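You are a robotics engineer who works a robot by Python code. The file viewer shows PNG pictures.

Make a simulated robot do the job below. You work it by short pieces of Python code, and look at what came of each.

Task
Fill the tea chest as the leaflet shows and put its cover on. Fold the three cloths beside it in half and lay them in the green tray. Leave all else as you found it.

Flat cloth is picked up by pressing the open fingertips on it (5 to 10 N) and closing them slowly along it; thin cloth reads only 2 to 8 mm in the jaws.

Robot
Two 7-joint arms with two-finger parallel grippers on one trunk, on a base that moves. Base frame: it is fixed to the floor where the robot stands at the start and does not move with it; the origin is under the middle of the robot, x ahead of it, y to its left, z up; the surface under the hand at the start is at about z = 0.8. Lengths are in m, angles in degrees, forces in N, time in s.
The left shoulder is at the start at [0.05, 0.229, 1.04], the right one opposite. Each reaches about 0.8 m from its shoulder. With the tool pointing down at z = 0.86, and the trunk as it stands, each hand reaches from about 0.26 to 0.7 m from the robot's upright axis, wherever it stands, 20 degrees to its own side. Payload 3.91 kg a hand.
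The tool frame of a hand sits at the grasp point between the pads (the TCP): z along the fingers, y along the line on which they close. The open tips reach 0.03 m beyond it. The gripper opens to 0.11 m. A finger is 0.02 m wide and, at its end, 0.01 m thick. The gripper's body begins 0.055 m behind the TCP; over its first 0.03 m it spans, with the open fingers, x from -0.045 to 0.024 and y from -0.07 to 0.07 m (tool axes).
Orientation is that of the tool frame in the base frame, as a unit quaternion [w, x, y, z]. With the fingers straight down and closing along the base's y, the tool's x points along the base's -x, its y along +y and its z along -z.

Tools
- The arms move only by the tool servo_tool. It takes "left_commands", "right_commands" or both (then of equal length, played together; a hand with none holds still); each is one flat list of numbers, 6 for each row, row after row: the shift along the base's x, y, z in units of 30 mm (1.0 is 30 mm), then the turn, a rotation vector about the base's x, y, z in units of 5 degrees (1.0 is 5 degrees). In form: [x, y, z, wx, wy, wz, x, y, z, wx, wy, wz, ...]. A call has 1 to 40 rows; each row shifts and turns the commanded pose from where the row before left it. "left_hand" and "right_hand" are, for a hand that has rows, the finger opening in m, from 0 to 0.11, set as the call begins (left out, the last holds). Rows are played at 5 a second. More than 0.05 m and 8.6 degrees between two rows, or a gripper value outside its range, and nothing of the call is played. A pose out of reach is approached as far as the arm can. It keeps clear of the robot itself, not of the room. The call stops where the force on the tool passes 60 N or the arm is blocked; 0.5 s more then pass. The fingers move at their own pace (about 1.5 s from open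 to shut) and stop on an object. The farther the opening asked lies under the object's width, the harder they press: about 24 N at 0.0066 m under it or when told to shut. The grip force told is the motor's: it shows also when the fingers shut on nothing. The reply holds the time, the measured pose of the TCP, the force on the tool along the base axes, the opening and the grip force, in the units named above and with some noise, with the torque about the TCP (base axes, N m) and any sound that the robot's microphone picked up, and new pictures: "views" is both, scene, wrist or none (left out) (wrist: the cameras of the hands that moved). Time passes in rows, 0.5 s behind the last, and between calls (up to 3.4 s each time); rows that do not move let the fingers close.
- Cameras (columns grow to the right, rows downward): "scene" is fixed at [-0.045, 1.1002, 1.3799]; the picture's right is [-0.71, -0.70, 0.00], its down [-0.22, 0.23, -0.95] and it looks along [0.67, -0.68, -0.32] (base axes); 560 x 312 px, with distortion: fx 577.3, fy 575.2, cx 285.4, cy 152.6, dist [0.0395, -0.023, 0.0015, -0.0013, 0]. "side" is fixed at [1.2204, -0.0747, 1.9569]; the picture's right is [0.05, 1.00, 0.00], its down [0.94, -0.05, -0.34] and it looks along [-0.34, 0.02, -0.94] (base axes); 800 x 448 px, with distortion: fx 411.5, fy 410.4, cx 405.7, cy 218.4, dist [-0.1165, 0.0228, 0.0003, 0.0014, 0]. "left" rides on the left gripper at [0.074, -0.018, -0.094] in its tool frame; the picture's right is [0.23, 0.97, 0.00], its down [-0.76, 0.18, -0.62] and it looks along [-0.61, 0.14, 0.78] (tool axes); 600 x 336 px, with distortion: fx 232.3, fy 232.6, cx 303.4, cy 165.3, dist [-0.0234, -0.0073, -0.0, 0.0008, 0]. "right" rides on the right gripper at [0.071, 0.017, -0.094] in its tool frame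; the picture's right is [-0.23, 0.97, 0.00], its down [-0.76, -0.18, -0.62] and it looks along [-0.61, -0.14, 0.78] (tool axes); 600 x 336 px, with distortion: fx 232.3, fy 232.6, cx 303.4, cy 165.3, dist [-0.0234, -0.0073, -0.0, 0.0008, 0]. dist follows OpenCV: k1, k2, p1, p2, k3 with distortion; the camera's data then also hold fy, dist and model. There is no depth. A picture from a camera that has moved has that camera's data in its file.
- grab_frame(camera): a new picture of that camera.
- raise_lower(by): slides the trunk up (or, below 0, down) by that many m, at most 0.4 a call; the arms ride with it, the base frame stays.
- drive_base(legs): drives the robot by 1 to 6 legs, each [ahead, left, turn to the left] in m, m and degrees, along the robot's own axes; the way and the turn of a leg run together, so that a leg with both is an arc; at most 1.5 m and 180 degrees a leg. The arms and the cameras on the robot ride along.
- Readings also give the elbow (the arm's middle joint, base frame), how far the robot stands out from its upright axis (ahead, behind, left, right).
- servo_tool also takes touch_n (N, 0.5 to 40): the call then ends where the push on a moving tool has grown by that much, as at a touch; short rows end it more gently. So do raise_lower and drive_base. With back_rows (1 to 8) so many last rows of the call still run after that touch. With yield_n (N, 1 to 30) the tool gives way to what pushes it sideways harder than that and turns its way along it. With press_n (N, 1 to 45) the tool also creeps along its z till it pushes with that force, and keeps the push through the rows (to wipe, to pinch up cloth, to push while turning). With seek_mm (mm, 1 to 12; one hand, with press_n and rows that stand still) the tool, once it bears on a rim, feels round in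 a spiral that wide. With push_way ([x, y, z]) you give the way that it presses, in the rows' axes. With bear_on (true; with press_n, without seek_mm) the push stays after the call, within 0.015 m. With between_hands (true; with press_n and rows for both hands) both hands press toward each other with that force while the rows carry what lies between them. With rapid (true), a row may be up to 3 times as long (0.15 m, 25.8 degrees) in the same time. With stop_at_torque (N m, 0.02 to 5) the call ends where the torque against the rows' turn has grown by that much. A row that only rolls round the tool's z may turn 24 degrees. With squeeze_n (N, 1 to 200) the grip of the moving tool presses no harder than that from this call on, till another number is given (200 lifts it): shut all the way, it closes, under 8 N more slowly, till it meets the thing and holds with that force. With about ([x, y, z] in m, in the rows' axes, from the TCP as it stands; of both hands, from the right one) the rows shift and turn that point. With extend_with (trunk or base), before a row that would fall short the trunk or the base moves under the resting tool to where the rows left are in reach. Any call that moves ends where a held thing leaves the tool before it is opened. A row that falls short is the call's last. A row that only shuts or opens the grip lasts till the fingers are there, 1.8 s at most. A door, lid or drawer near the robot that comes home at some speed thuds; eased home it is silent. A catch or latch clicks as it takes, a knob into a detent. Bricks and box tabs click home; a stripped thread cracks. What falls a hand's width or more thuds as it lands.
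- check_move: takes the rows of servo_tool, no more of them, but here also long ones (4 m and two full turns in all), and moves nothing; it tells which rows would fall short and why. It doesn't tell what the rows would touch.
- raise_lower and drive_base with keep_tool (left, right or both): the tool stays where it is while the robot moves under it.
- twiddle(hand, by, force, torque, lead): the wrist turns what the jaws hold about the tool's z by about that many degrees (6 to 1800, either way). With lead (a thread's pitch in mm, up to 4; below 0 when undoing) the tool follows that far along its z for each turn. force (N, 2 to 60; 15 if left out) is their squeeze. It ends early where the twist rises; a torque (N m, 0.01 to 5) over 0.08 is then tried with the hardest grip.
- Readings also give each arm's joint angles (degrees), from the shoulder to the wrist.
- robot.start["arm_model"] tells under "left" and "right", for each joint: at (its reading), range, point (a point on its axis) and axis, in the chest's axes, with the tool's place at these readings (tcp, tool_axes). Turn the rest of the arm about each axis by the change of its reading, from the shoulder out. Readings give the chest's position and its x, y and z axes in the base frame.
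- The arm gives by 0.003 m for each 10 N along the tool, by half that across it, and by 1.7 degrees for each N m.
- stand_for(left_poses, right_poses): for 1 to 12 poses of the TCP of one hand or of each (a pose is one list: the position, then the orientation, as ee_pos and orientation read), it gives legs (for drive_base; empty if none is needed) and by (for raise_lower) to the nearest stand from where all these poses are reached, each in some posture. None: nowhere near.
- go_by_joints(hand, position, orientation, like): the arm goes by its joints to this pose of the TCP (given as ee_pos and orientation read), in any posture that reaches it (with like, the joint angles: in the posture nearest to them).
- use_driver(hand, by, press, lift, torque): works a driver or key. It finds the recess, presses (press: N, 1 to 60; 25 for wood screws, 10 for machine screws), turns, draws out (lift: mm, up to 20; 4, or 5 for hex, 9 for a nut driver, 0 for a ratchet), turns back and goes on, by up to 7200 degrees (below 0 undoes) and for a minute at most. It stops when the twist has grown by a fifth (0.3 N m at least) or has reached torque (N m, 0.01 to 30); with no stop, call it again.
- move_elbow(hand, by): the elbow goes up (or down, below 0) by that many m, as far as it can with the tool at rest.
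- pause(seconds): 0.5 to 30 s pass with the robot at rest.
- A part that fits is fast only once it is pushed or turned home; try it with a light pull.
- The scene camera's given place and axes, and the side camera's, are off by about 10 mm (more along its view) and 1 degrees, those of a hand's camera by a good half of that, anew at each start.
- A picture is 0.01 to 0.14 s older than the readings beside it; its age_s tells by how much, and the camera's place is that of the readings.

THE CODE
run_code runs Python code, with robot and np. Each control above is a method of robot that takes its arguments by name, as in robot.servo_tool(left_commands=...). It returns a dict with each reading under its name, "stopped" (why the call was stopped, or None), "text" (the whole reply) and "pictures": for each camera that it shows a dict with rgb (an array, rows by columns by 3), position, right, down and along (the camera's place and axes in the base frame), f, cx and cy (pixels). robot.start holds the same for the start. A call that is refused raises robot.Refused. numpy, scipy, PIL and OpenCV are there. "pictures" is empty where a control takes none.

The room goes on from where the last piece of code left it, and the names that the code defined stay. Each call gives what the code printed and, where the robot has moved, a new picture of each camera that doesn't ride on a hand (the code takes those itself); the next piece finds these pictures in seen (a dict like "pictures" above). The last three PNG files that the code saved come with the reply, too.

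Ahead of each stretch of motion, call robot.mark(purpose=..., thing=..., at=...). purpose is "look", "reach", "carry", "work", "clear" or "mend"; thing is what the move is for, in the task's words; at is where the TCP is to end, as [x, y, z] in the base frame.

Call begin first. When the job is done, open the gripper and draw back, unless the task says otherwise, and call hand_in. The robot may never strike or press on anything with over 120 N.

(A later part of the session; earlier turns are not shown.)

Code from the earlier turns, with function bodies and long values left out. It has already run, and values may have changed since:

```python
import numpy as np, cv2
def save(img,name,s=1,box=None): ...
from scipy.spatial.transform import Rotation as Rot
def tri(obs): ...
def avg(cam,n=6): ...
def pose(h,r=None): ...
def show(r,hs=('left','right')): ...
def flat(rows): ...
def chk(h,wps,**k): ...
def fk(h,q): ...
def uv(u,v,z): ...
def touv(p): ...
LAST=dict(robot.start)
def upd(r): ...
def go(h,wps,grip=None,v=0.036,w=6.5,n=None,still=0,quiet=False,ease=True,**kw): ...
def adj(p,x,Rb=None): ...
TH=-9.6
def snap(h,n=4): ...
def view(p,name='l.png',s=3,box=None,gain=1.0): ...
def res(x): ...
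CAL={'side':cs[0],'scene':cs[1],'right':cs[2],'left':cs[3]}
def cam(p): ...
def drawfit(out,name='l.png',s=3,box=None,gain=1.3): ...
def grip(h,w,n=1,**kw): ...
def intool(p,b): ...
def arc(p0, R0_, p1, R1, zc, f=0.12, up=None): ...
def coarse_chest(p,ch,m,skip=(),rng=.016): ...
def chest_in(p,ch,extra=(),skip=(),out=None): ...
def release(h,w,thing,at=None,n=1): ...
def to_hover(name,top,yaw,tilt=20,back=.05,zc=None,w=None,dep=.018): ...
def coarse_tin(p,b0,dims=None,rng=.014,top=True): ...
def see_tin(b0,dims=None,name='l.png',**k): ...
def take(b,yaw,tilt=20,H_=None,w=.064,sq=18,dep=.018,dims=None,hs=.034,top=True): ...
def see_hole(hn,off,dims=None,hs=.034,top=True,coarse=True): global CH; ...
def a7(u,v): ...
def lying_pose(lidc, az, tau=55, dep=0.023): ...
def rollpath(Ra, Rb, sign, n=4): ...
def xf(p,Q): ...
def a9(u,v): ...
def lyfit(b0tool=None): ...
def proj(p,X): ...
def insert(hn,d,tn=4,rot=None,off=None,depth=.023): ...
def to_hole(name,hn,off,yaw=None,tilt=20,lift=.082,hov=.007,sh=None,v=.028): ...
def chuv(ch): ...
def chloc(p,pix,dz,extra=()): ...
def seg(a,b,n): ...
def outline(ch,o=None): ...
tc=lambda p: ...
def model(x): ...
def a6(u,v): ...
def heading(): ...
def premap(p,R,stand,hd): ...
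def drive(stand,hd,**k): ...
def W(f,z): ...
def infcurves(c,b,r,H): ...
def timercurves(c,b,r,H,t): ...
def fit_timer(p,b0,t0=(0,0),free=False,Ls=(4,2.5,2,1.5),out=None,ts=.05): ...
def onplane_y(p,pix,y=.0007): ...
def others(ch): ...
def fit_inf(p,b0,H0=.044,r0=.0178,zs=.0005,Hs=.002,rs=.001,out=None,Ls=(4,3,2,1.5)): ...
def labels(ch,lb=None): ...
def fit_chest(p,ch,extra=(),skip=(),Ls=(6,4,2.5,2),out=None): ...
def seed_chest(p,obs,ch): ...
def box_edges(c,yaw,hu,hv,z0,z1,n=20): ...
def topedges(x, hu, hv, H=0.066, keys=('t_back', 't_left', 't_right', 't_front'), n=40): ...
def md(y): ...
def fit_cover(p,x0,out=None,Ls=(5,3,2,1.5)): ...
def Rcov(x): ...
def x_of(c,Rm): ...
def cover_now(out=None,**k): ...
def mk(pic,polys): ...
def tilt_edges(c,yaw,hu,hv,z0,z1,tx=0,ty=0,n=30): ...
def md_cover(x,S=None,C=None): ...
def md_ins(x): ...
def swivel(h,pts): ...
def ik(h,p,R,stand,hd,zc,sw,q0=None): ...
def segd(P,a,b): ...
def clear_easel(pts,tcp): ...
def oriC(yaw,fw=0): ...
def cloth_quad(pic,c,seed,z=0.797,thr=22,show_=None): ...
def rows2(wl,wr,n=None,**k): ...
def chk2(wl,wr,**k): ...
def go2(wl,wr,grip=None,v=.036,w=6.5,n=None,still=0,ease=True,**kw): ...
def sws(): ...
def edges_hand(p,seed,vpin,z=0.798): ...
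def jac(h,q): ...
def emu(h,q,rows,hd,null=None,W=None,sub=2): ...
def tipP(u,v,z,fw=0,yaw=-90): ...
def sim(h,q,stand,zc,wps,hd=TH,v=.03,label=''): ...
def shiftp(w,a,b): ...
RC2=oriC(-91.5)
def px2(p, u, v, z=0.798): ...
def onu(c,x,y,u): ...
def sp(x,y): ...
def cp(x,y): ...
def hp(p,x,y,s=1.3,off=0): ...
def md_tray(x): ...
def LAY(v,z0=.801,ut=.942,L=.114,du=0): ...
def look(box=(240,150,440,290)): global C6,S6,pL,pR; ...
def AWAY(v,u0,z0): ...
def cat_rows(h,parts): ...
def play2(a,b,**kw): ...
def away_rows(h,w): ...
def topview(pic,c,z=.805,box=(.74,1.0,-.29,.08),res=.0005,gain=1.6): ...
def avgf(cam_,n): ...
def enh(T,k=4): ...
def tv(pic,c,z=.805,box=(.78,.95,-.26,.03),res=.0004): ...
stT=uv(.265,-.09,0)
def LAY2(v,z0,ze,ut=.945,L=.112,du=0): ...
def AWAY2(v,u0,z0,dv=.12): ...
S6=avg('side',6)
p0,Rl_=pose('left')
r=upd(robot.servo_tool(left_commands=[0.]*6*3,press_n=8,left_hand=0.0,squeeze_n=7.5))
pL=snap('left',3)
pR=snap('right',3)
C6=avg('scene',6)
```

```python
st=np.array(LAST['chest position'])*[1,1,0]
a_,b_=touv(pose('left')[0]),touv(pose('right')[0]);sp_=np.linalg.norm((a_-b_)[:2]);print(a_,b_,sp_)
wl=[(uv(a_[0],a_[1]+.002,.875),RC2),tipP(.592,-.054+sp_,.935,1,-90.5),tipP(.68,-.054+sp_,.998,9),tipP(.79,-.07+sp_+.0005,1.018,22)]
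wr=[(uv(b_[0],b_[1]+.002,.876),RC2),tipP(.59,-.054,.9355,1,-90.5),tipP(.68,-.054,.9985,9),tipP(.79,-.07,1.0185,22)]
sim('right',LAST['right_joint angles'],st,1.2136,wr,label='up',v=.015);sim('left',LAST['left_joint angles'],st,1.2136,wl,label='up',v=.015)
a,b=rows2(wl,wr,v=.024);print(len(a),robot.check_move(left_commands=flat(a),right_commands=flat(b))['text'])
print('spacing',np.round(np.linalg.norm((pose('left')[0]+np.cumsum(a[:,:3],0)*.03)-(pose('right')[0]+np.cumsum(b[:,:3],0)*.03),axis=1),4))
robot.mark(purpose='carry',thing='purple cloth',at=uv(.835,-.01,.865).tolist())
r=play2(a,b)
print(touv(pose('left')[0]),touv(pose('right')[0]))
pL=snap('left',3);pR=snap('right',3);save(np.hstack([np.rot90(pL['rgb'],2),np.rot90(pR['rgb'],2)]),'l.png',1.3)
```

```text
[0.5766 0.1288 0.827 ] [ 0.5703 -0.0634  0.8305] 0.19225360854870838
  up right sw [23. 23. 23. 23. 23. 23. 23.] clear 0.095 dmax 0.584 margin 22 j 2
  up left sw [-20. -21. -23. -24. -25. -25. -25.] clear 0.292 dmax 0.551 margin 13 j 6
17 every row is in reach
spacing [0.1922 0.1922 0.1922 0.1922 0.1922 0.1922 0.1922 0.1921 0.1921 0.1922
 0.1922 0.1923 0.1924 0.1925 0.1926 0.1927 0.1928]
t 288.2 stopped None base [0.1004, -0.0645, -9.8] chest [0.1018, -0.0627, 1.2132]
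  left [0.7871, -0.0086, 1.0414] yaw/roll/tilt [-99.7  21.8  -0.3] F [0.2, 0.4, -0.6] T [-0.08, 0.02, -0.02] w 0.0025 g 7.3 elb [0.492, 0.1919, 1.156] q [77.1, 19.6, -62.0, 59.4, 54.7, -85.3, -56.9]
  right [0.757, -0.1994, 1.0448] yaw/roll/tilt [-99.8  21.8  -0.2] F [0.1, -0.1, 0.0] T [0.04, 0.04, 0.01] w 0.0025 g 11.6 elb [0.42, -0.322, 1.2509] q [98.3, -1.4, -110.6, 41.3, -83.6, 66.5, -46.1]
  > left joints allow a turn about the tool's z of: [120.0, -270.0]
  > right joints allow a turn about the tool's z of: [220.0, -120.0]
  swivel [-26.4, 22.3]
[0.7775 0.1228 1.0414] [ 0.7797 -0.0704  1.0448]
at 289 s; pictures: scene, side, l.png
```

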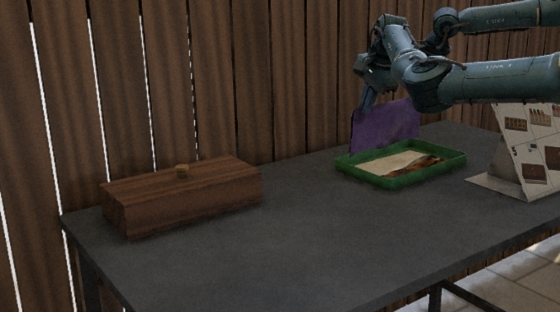

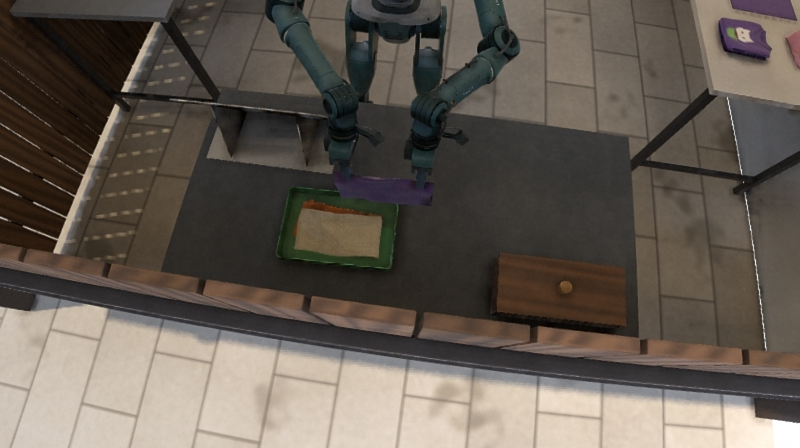

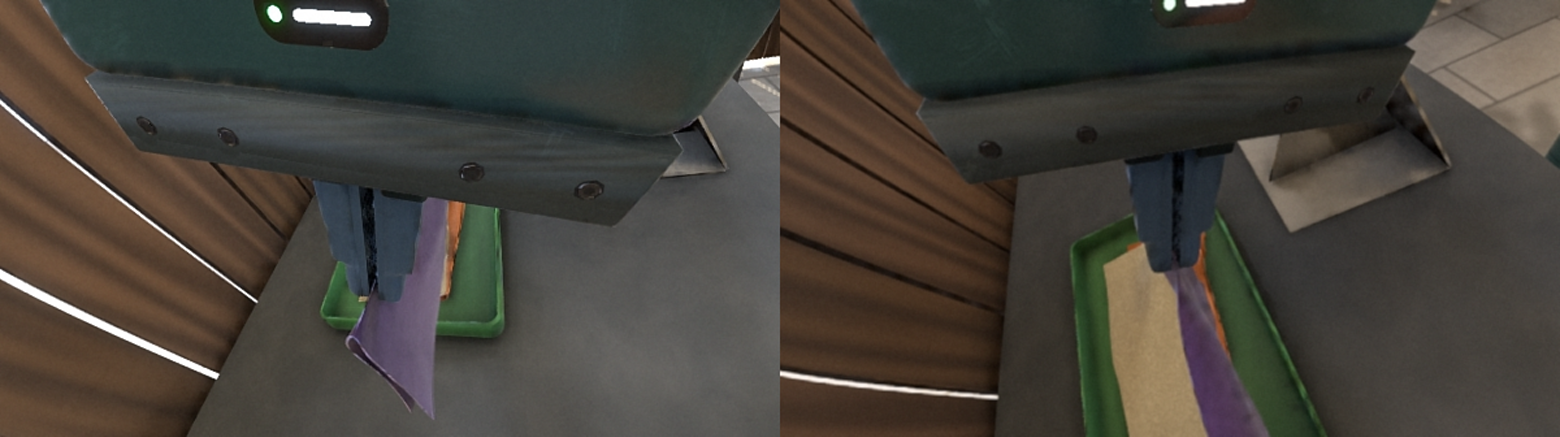

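```python
r=drive(stT,TH)
st=np.array(LAST['chest position'])*[1,1,0]
a_,b_=touv(pose('left')[0]),touv(pose('right')[0]);print(a_,b_)
look((190,70,450,300))
vl=-.011;vr=vl-.193
wl=[tipP(.938,vl+.03,.995,22)]+LAY2(vl,.810,.831,ut=.934,du=-.001);wr=[tipP(.940,vr+.03,.998,22)]+LAY2(vr,.812,.840,ut=.934,du=.002)
q=sim('right',LAST['right_joint angles'],st,1.2136,wr,label='lay',v=.015)
q=sim('right',q,st,1.2136,AWAY2(vr,.828,.840),label='away',v=.015)
chk2(wl,wr,v=.015)
```

```text
leg [ 0.154 -0.045  0.054]
t 291.6 stopped None base [0.2485, -0.132, -10.0] chest [0.2463, -0.1319, 1.2135]
  left [0.9313, -0.0781, 1.0409] yaw/roll/tilt [-99.5  21.9  -0. ] F [0.4, 0.3, -0.4] T [-0.06, 0.07, -0.03] w 0.0025 g 7.5 elb [0.6368, 0.1229, 1.156] q [77.0, 19.7, -61.9, 59.7, 54.8, -85.2, -56.7]
  right [0.9016, -0.2688, 1.045] yaw/roll/tilt [-99.6  21.9   0.1] F [0.4, -0.5, -0.3] T [0.08, 0.05, 0.04] w 0.0025 g 11.8 elb [0.564, -0.391, 1.252] q [98.4, -1.5, -110.8, 41.4, -83.8, 66.5, -45.9]
stand [ 0.2648 -0.089   1.2135] -0.054484891057057894
[0.9313 0.0783 1.0409] [ 0.9338 -0.1147  1.045 ]
  lay right sw [23. 23. 23. 23. 22. 22. 22.] clear 0.091 dmax 0.582 margin 23 j 2
  away right sw [22. 21. 21. 21. 21. 21. 21.] clear 0.091 dmax 0.539 margin 27 j 2
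21 every row is in reach
at 293 s; pictures: scene, side, l.png, b.png, c.png
```

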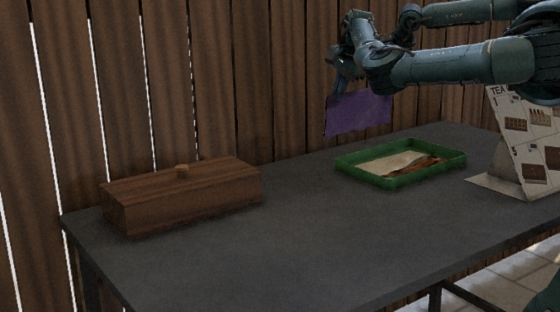

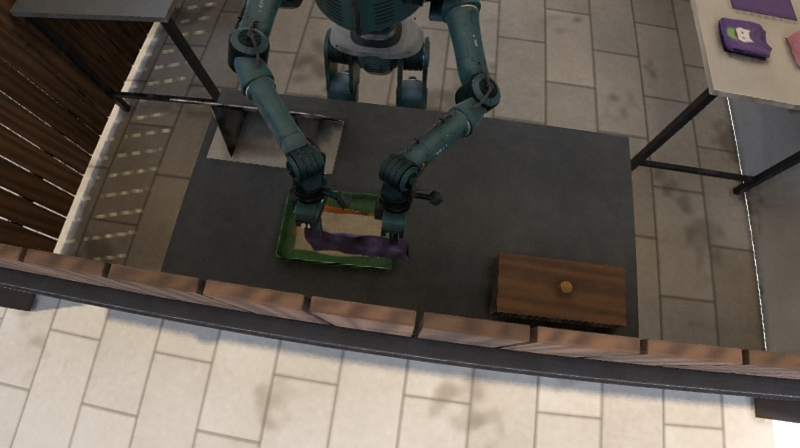

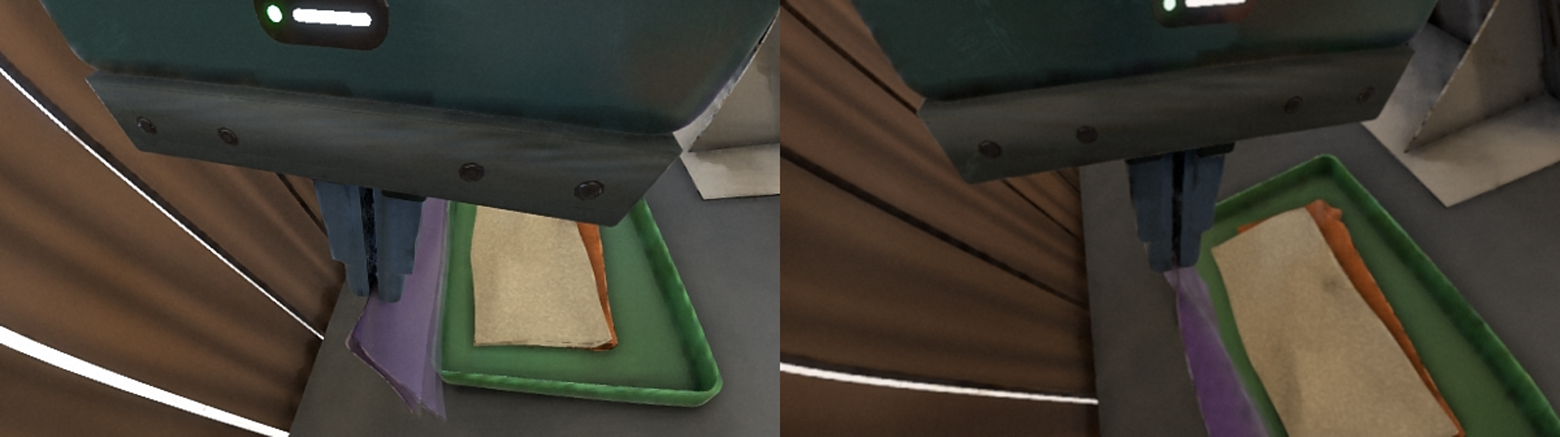

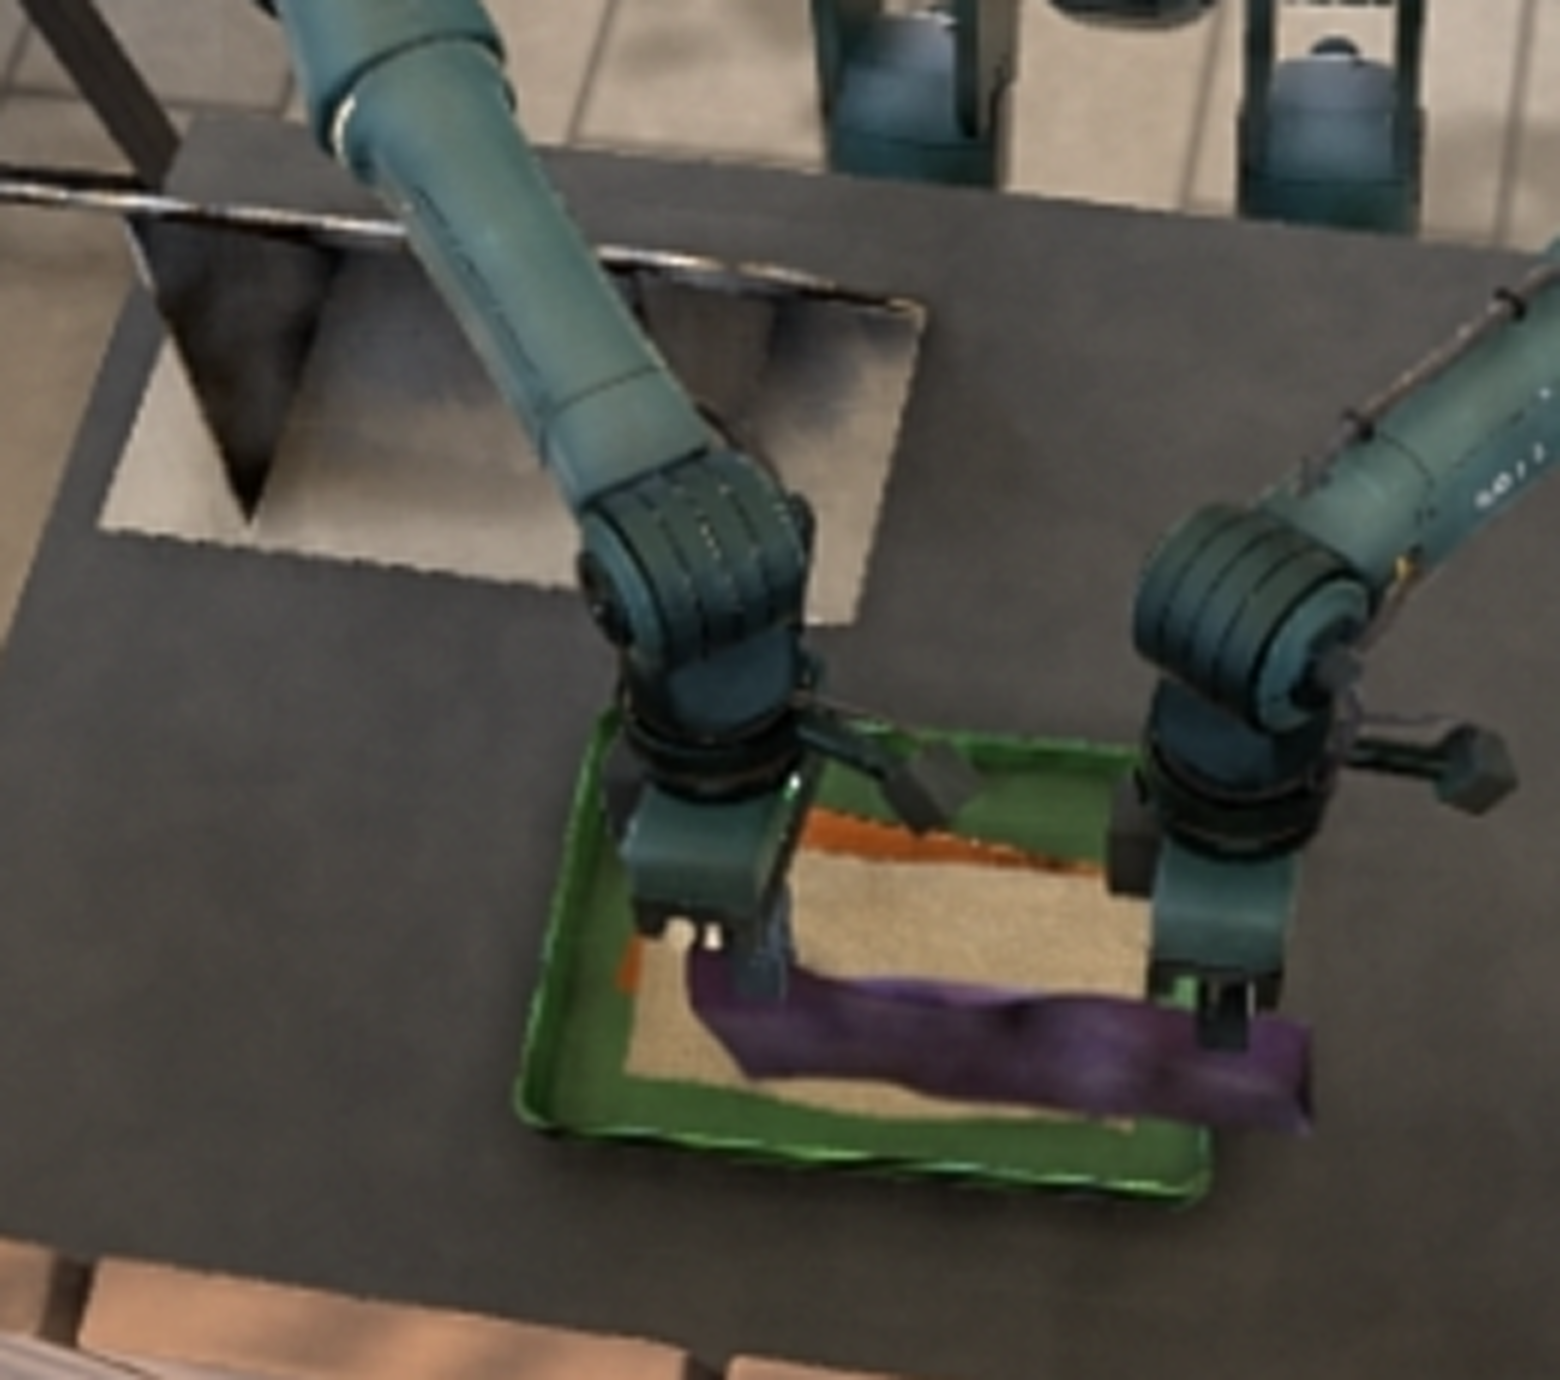

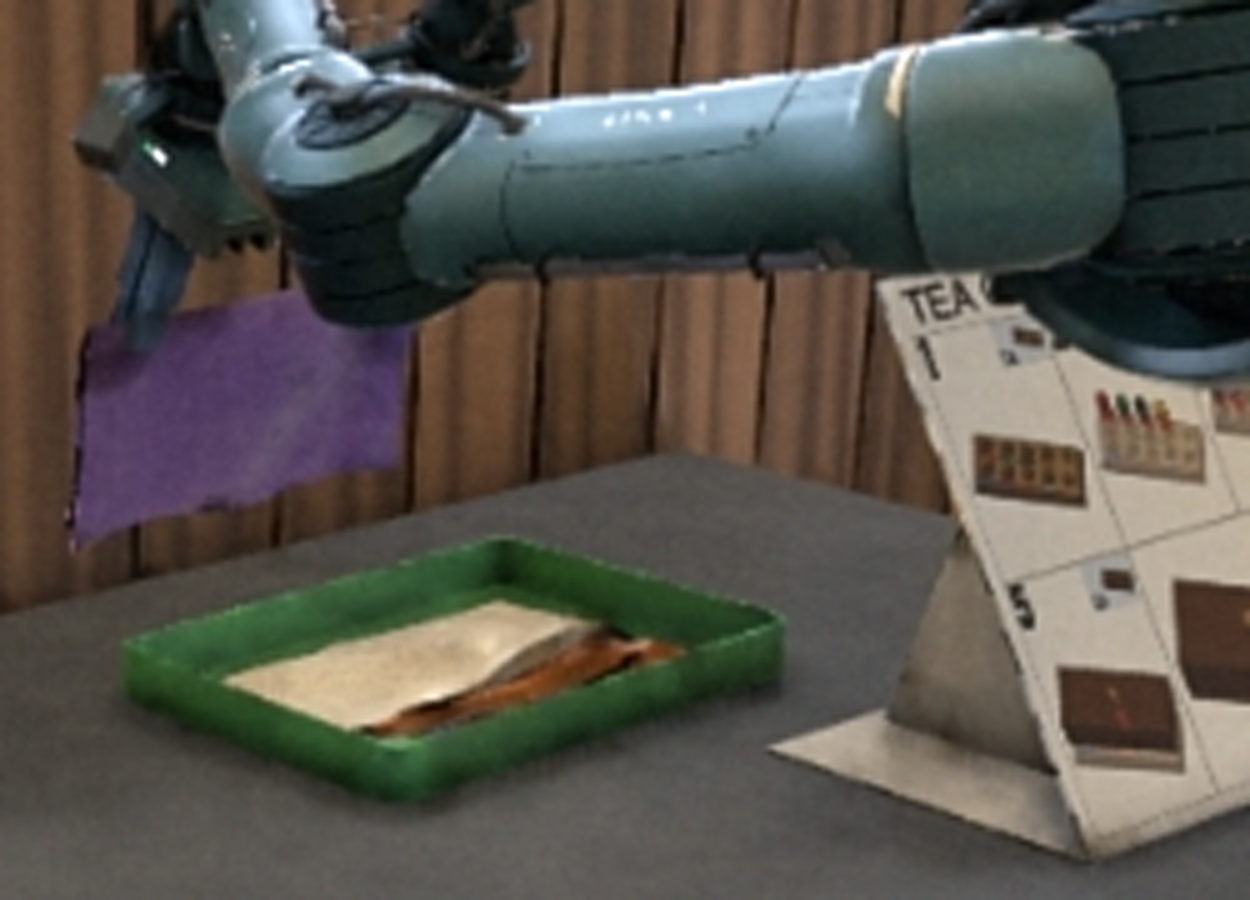

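```python
cs=adj(C6,CAL['scene'])
for x,y in((590,625),(530,645),(480,680),(400,708),(355,728)): print(onu(cs,310+(x+.5)/5-.5,30+(y+.5)/5-.5,.821))
f1=robot.grab_frame(camera='left')['pictures']['left']['rgb'].astype(float);f2=avg('left',3)['rgb'].astype(float)
save(np.rot90(np.hstack([f1,f2]).astype(np.uint8),2),'l.png',1.2)
```

```text
[ 0.821  -0.1653  0.8308]
[ 0.821  -0.1157  0.8294]
[ 0.821  -0.0762  0.8172]
[ 0.821  -0.014   0.8149]
[0.821  0.0199 0.8111]
at 293 s; pictures: l.png
```

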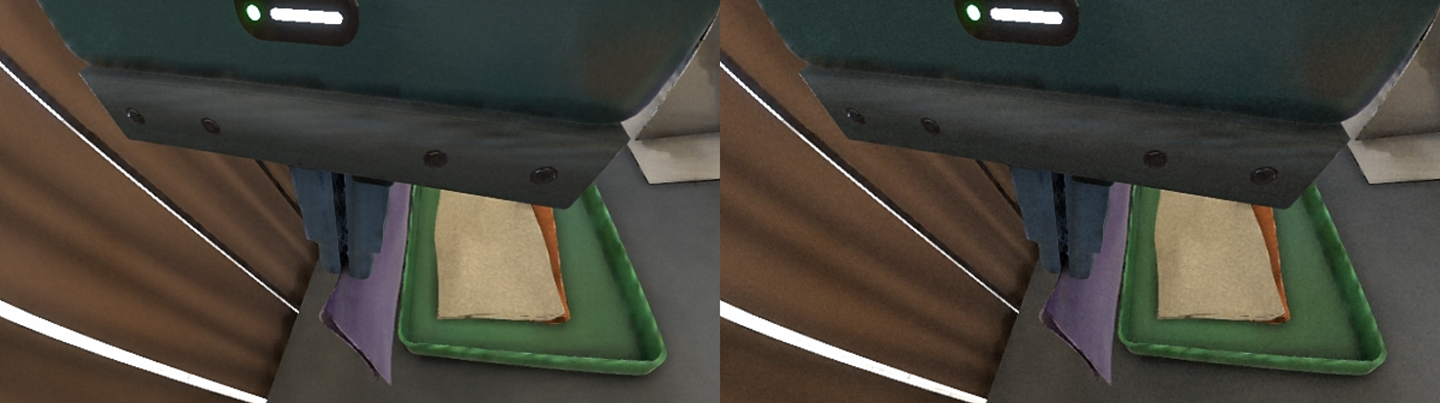

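```python
wl=[tipP(.941,vl+.03,.995,22)]+LAY2(vl,.809,.829,ut=.938,du=-.001);wr=[tipP(.943,vr+.03,.998,22)]+LAY2(vr,.811,.841,ut=.938,du=.003)
r=go2(wl,wr,v=.015)
print(touv(pose('left')[0]),touv(pose('right')[0]))
print('clear',clear_easel(Rot.from_euler('z',heading(),degrees=True).apply(fk('right',LAST['right_joint angles'])[2])+np.array(LAST['chest position']),pose('right')[0]))
look()
```

```text
t 297.9 stopped None base [0.2486, -0.132, -10.0] chest [0.2464, -0.1319, 1.2143]
  left [0.8147, -0.1489, 0.8592] yaw/roll/tilt [-99.5   2.    0.1] F [0.5, 0.1, -0.3] T [-0.02, 0.03, 0.0] w 0.0025 g 7.7 elb [0.609, 0.0772, 1.07] q [60.8, 10.5, -66.9, 57.9, 55.7, -86.5, -47.7]
  right [0.7862, -0.3402, 0.8712] yaw/roll/tilt [-99.7   1.9  -0.1] F [0.4, -0.3, 0.0] T [0.06, 0.04, 0.02] w 0.0025 g 12.1 elb [0.5441, -0.4809, 1.182] q [85.5, 15.5, -114.3, 61.3, -82.6, 64.2, -44.6]
  > left joints allow a turn about the tool's z of: [130.0, -250.0]
  > right joints allow a turn about the tool's z of: [220.0, -120.0]
  swivel [-28.7, 20.3]
[ 0.8281 -0.0109  0.8592] [ 0.8319 -0.2043  0.8712]
clear 0.0899502955970104
at 298 s; pictures: scene, side, l.png, b.png, c.png
```

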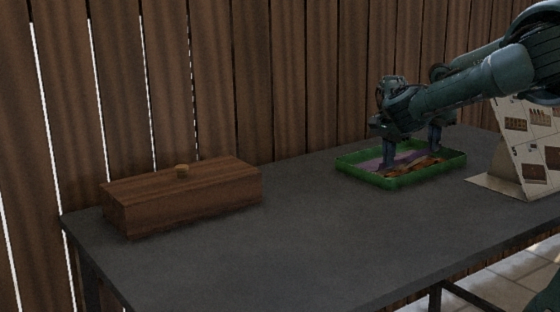

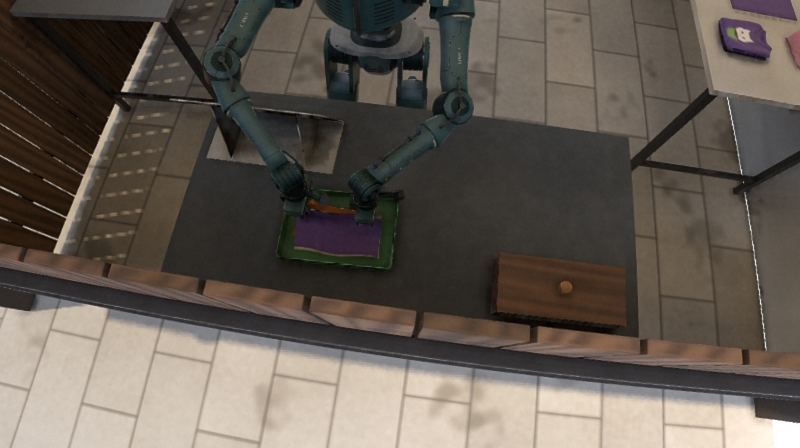

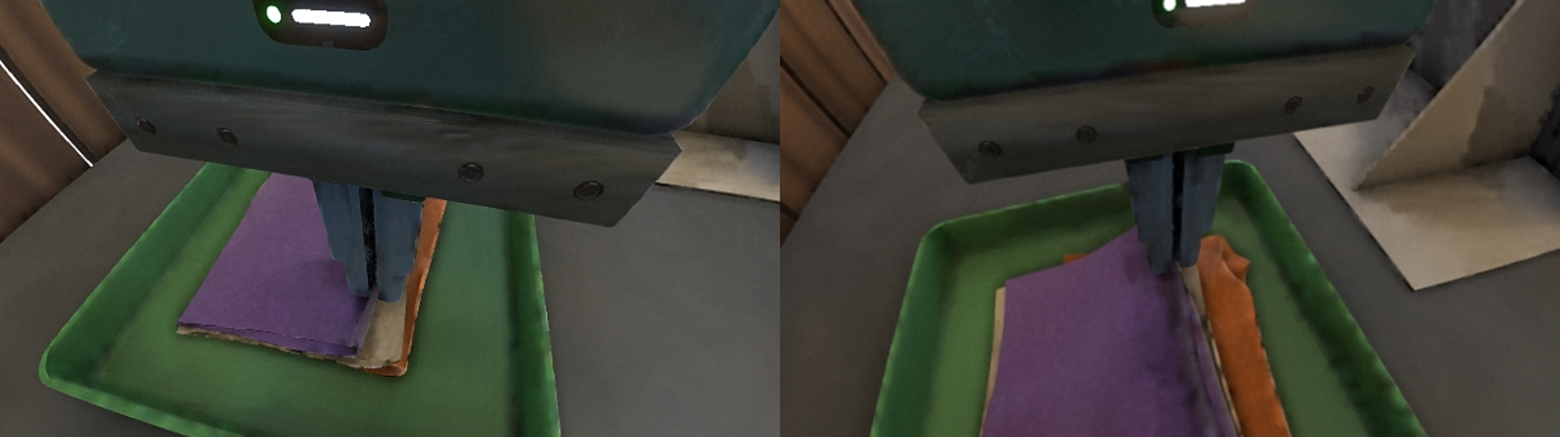

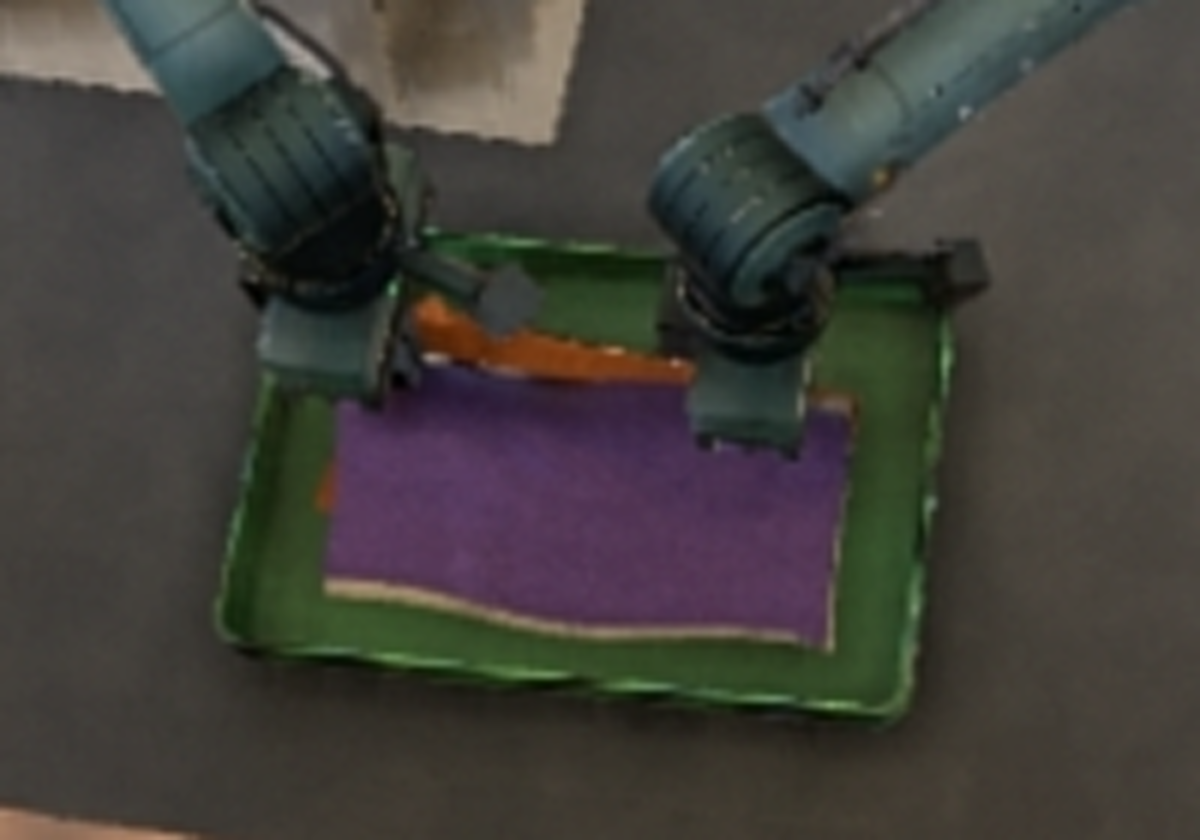

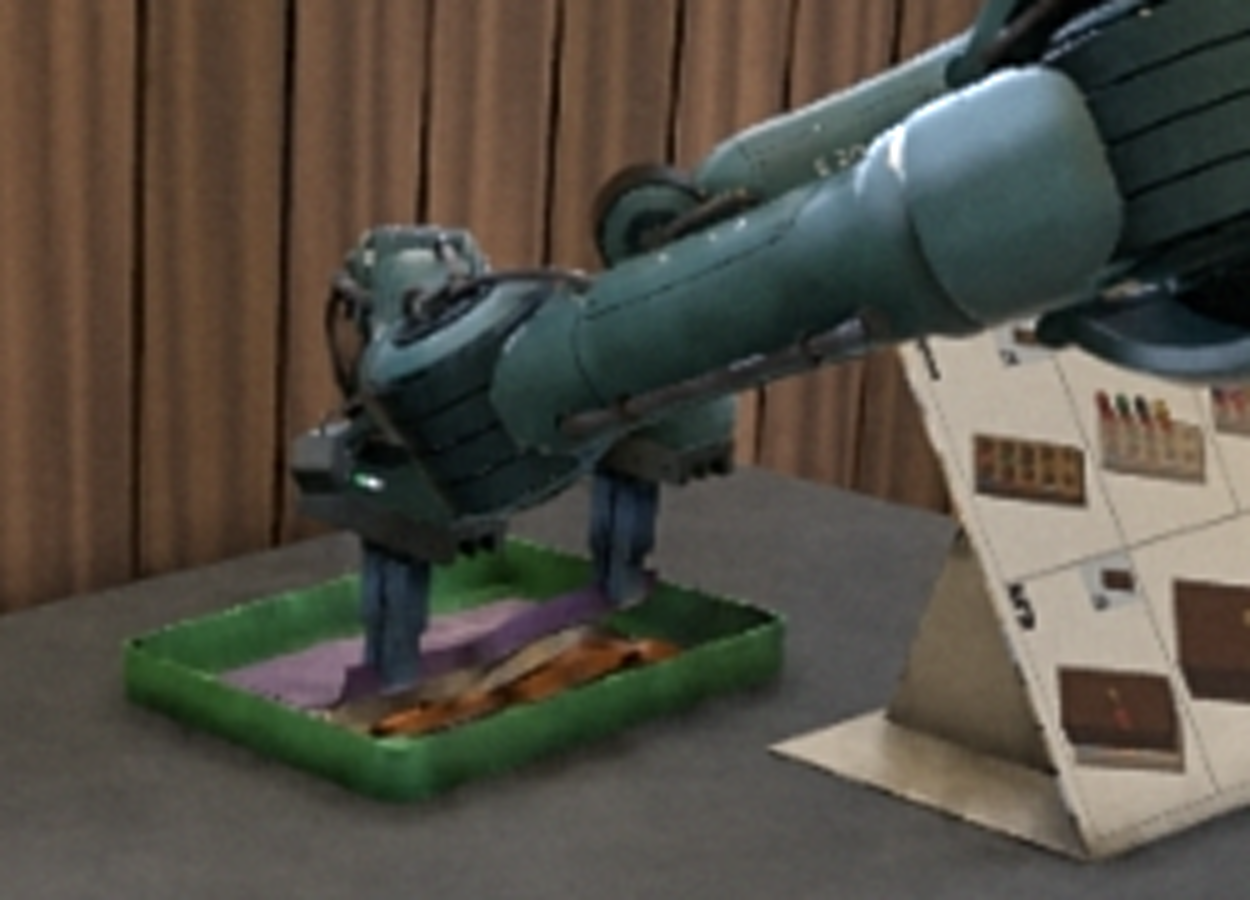

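```python
wl=AWAY2(-.011,.829,.828);wr=AWAY2(-.2043,.833,.839)
sim('right',LAST['right_joint angles'],st,1.214,wr,label='away',v=.015)
a,b=away_rows('left',wl),away_rows('right',wr)
print(robot.check_move(left_commands=flat(a),right_commands=flat(b))['text'])
robot.mark(purpose='clear',thing='purple cloth',at=wl[-1][0].tolist())
r=play2(a,b,left_hand=.016,right_hand=.016)
look()
save(np.hstack([topview(S6,adj(S6,CAL['side']),z=.818,gain=1.6),topview(pR,cam(pR),z=.82,gain=1.6)]),'l.png',1)
```

```text
away right sw [20. 20. 19. 19. 19. 19. 19.] clear 0.088 dmax 0.544 margin 27 j 2
every row is in reach
t 301.1 stopped None base [0.2486, -0.132, -10.0] chest [0.2462, -0.1319, 1.2133]
  left [0.8051, -0.0253, 1.0081] yaw/roll/tilt [-99.7  -0.2   0. ] F [0.2, 0.1, -0.3] T [-0.01, 0.02, 0.01] w 0.0156 g 0.1 elb [0.6131, 0.1949, 1.13] q [69.9, 33.1, -61.1, 82.7, 70.6, -104.5, -47.0]
  right [0.7768, -0.2164, 1.0192] yaw/roll/tilt [-99.8   0.4   0. ] F [0.2, -0.4, -0.1] T [0.08, 0.03, 0.01] w 0.0156 g 0.1 elb [0.5598, -0.4198, 1.259] q [99.6, 3.9, -107.7, 63.6, -73.9, 79.2, -33.1]
  > left joints allow a turn about the tool's z of: [120.0, -220.0]
  > right joints allow a turn about the tool's z of: [220.0, -140.0]
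  swivel [-24.0, 19.5]
at 301 s; pictures: scene, side, b.png, c.png, l.png
```

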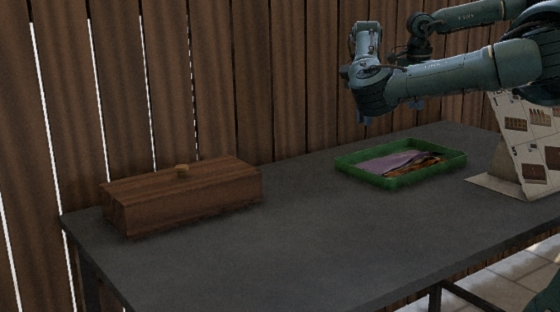

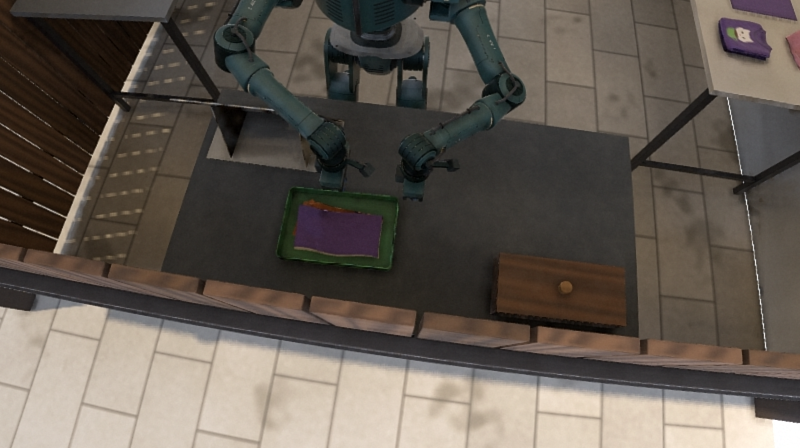

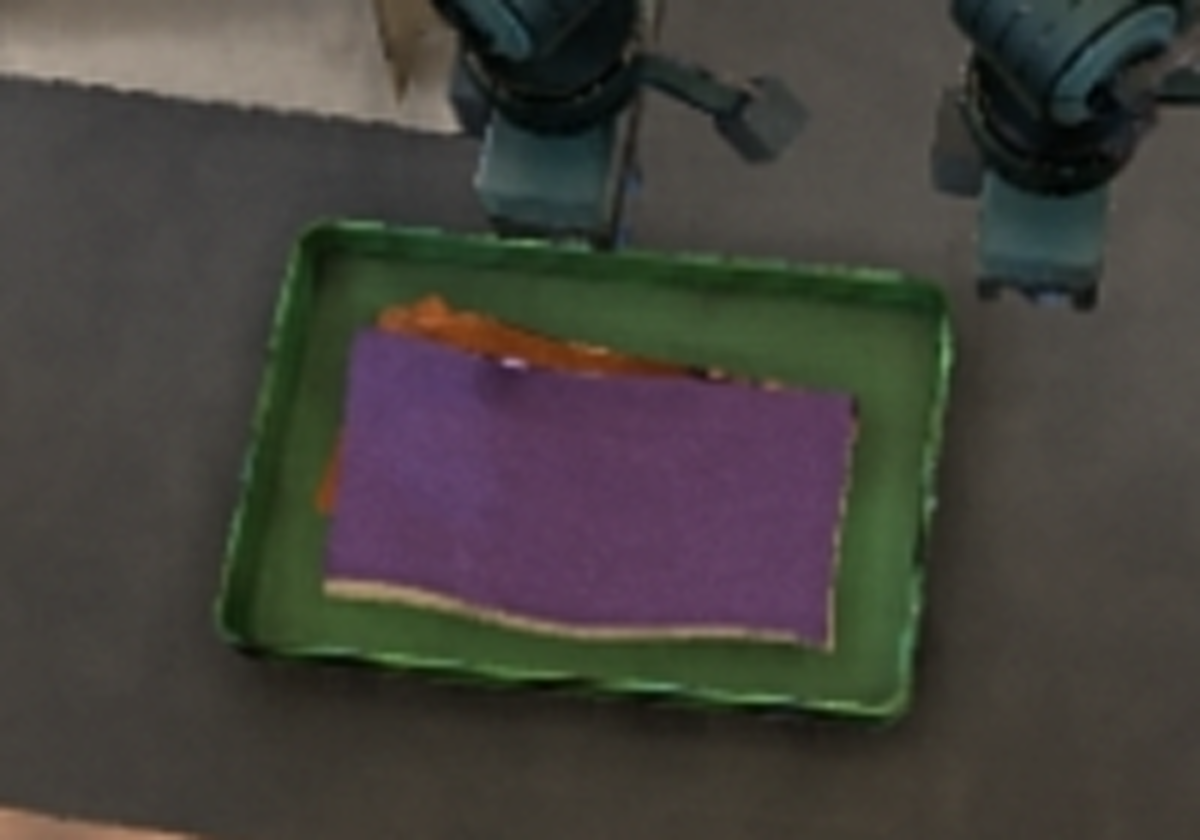

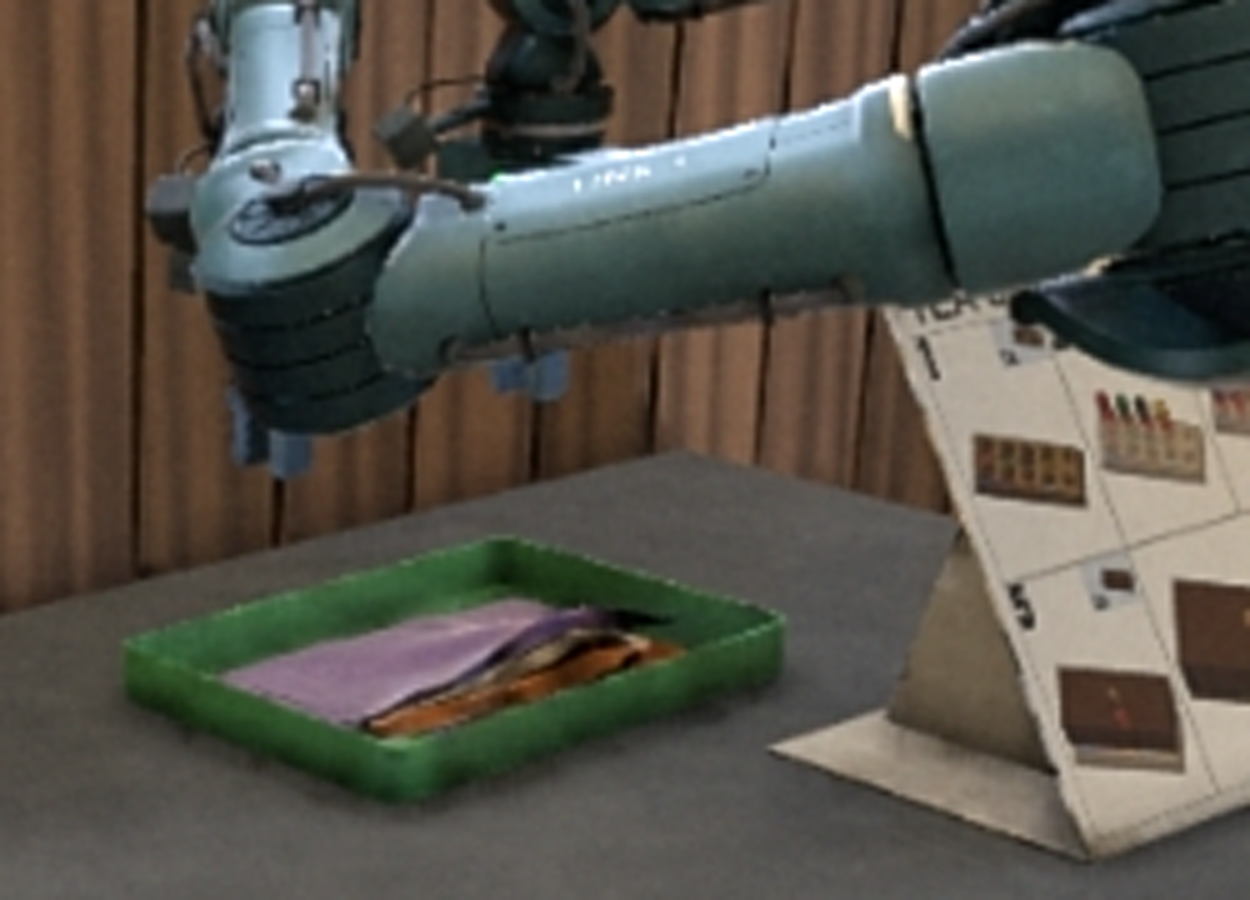

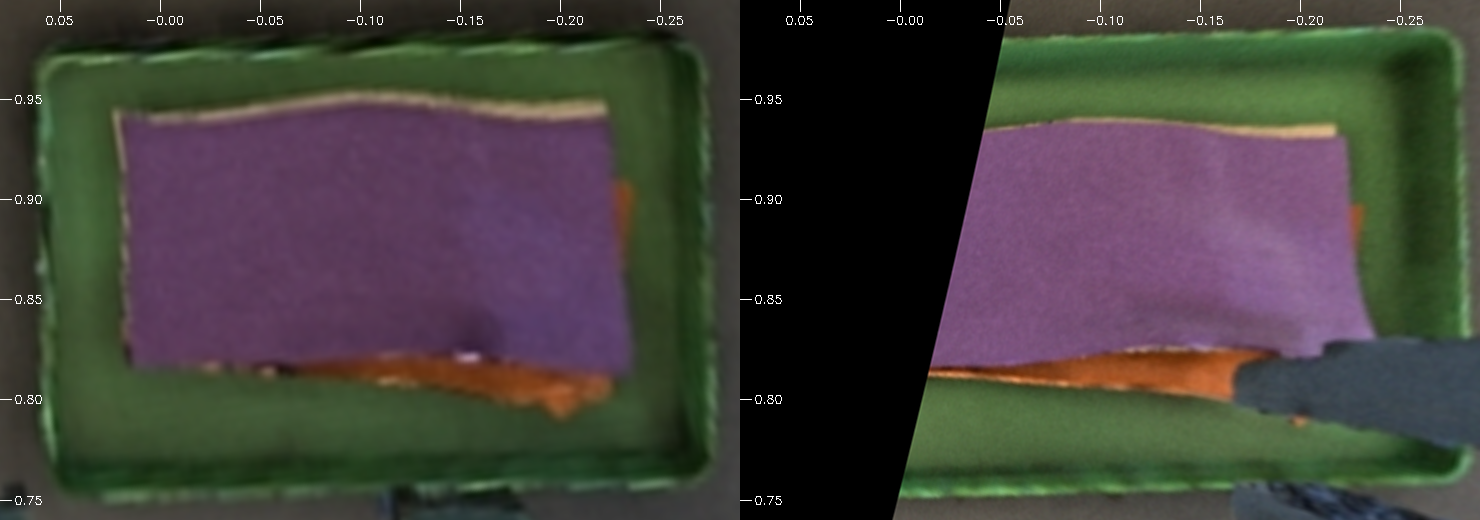

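```python
Cf=avgf('scene',16);cs=adj(Cf,CAL['scene']);sd=adj(S6,CAL['side'])
save(np.clip(Cf['rgb']*2.0,0,255).astype(np.uint8),'c.png',12,(350,135,460,190))
def cp(x,y): return (cs,310+(x+.5)/5-.5,30+(y+.5)/5-.5)
def sp(x,y): return (sd,240+(x+.5)/6-.5,150+(y+.5)/6-.5)
for nm,a,b in (('fold right corner',cp(675,620),sp(358,327)),('fold left corner',cp(362,722),sp(853,396)),('free right',cp(525,598),sp(328,575)),('free left',cp(222,678),sp(826,643)),('tray floor/orange tip',cp(686,652),sp(434,296))):
    X,e=tri([a,b]);print(nm,touv(X),e)
for x,y in((590,607),(550,615),(510,640),(470,672),(420,695)): print(onu(*cp(x,y),.824))
view(pR,'r.png',5,(160,150,340,336),1.7)
```

```text
fold right corner [ 0.8147 -0.2331  0.8215] [array([ 0.2, -0.1]), array([0.2, 0.2])]
fold left corner [0.8175 0.0157 0.8152] [array([ 0.7, -0.2]), array([0.4, 0.5])]
free right [ 0.9334 -0.2304  0.8031] [array([-1.5,  0.5]), array([-1. , -1.2])]
free left [0.9364 0.0161 0.8056] [array([-1.2,  0.3]), array([-0.8, -0.9])]
tray floor/orange tip [ 0.7874 -0.2044  0.8137] [array([-1.2,  0.5]), array([-0.7, -0.9])]
[ 0.824  -0.1679  0.8404]
[ 0.824  -0.1344  0.8426]
[ 0.824  -0.1023  0.8345]
[ 0.824  -0.0711  0.8223]
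[ 0.824  -0.0323  0.8174]
at 301 s; pictures: c.png, r.png
```

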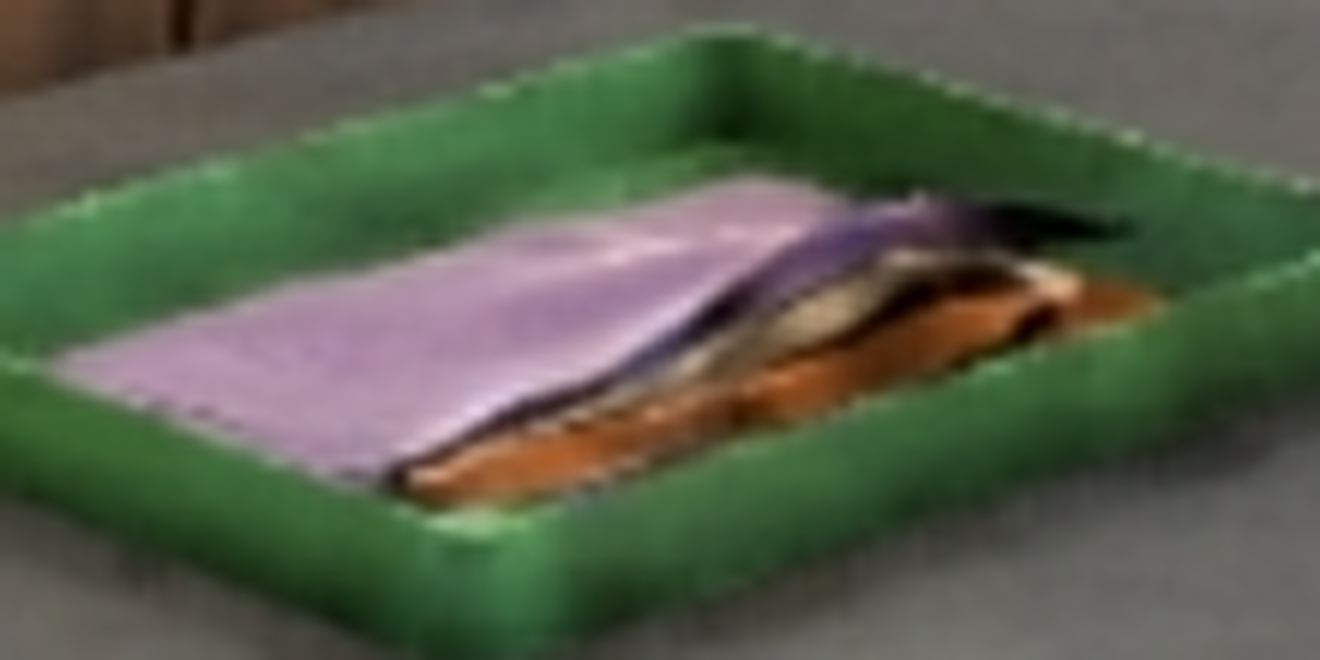

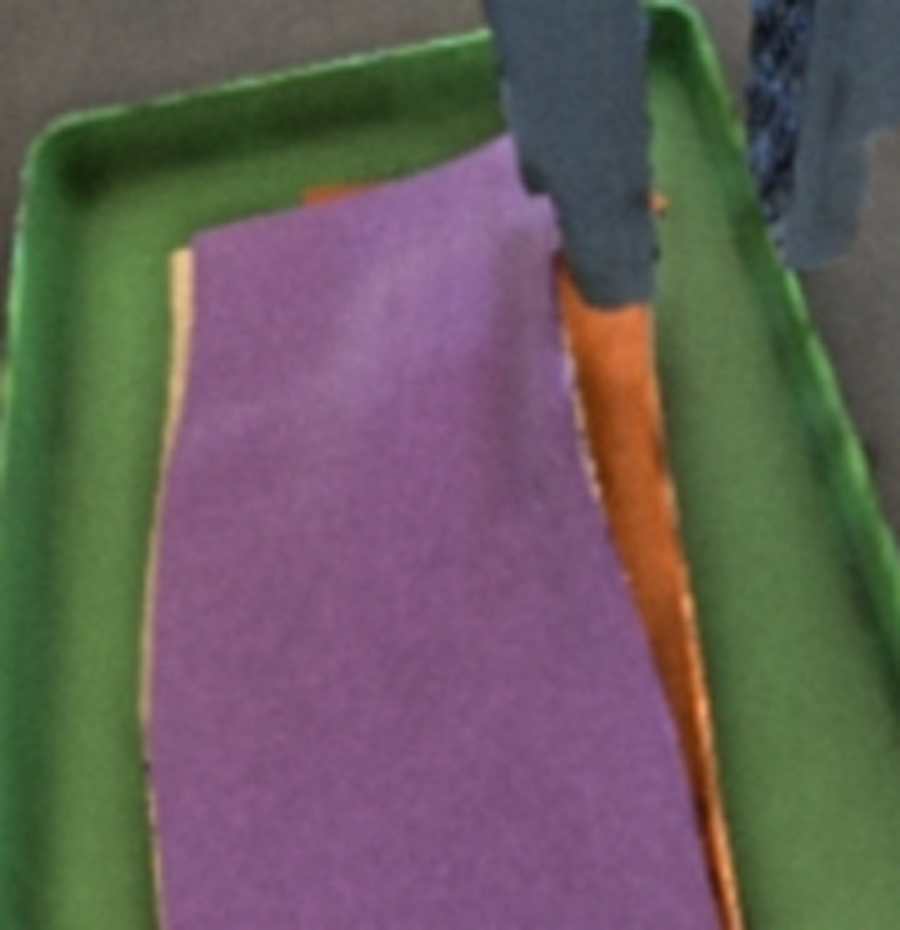

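```python
w1=[tipP(.826,-.135,.90,0),tipP(.834,-.143,.848,0)]
q=sim('right',LAST['right_joint angles'],st,1.2133,w1+[tipP(.834,-.143,.806,0)],label='pat',v=.015)
chk('right',w1+[tipP(.834,-.143,.806,0)])
```

```text
pat right sw [19. 19. 19. 19. 19. 19. 19.] clear 0.062 dmax 0.579 margin 26 j 2
8 every row is in reach
at 301 s; pictures: scene, side
```

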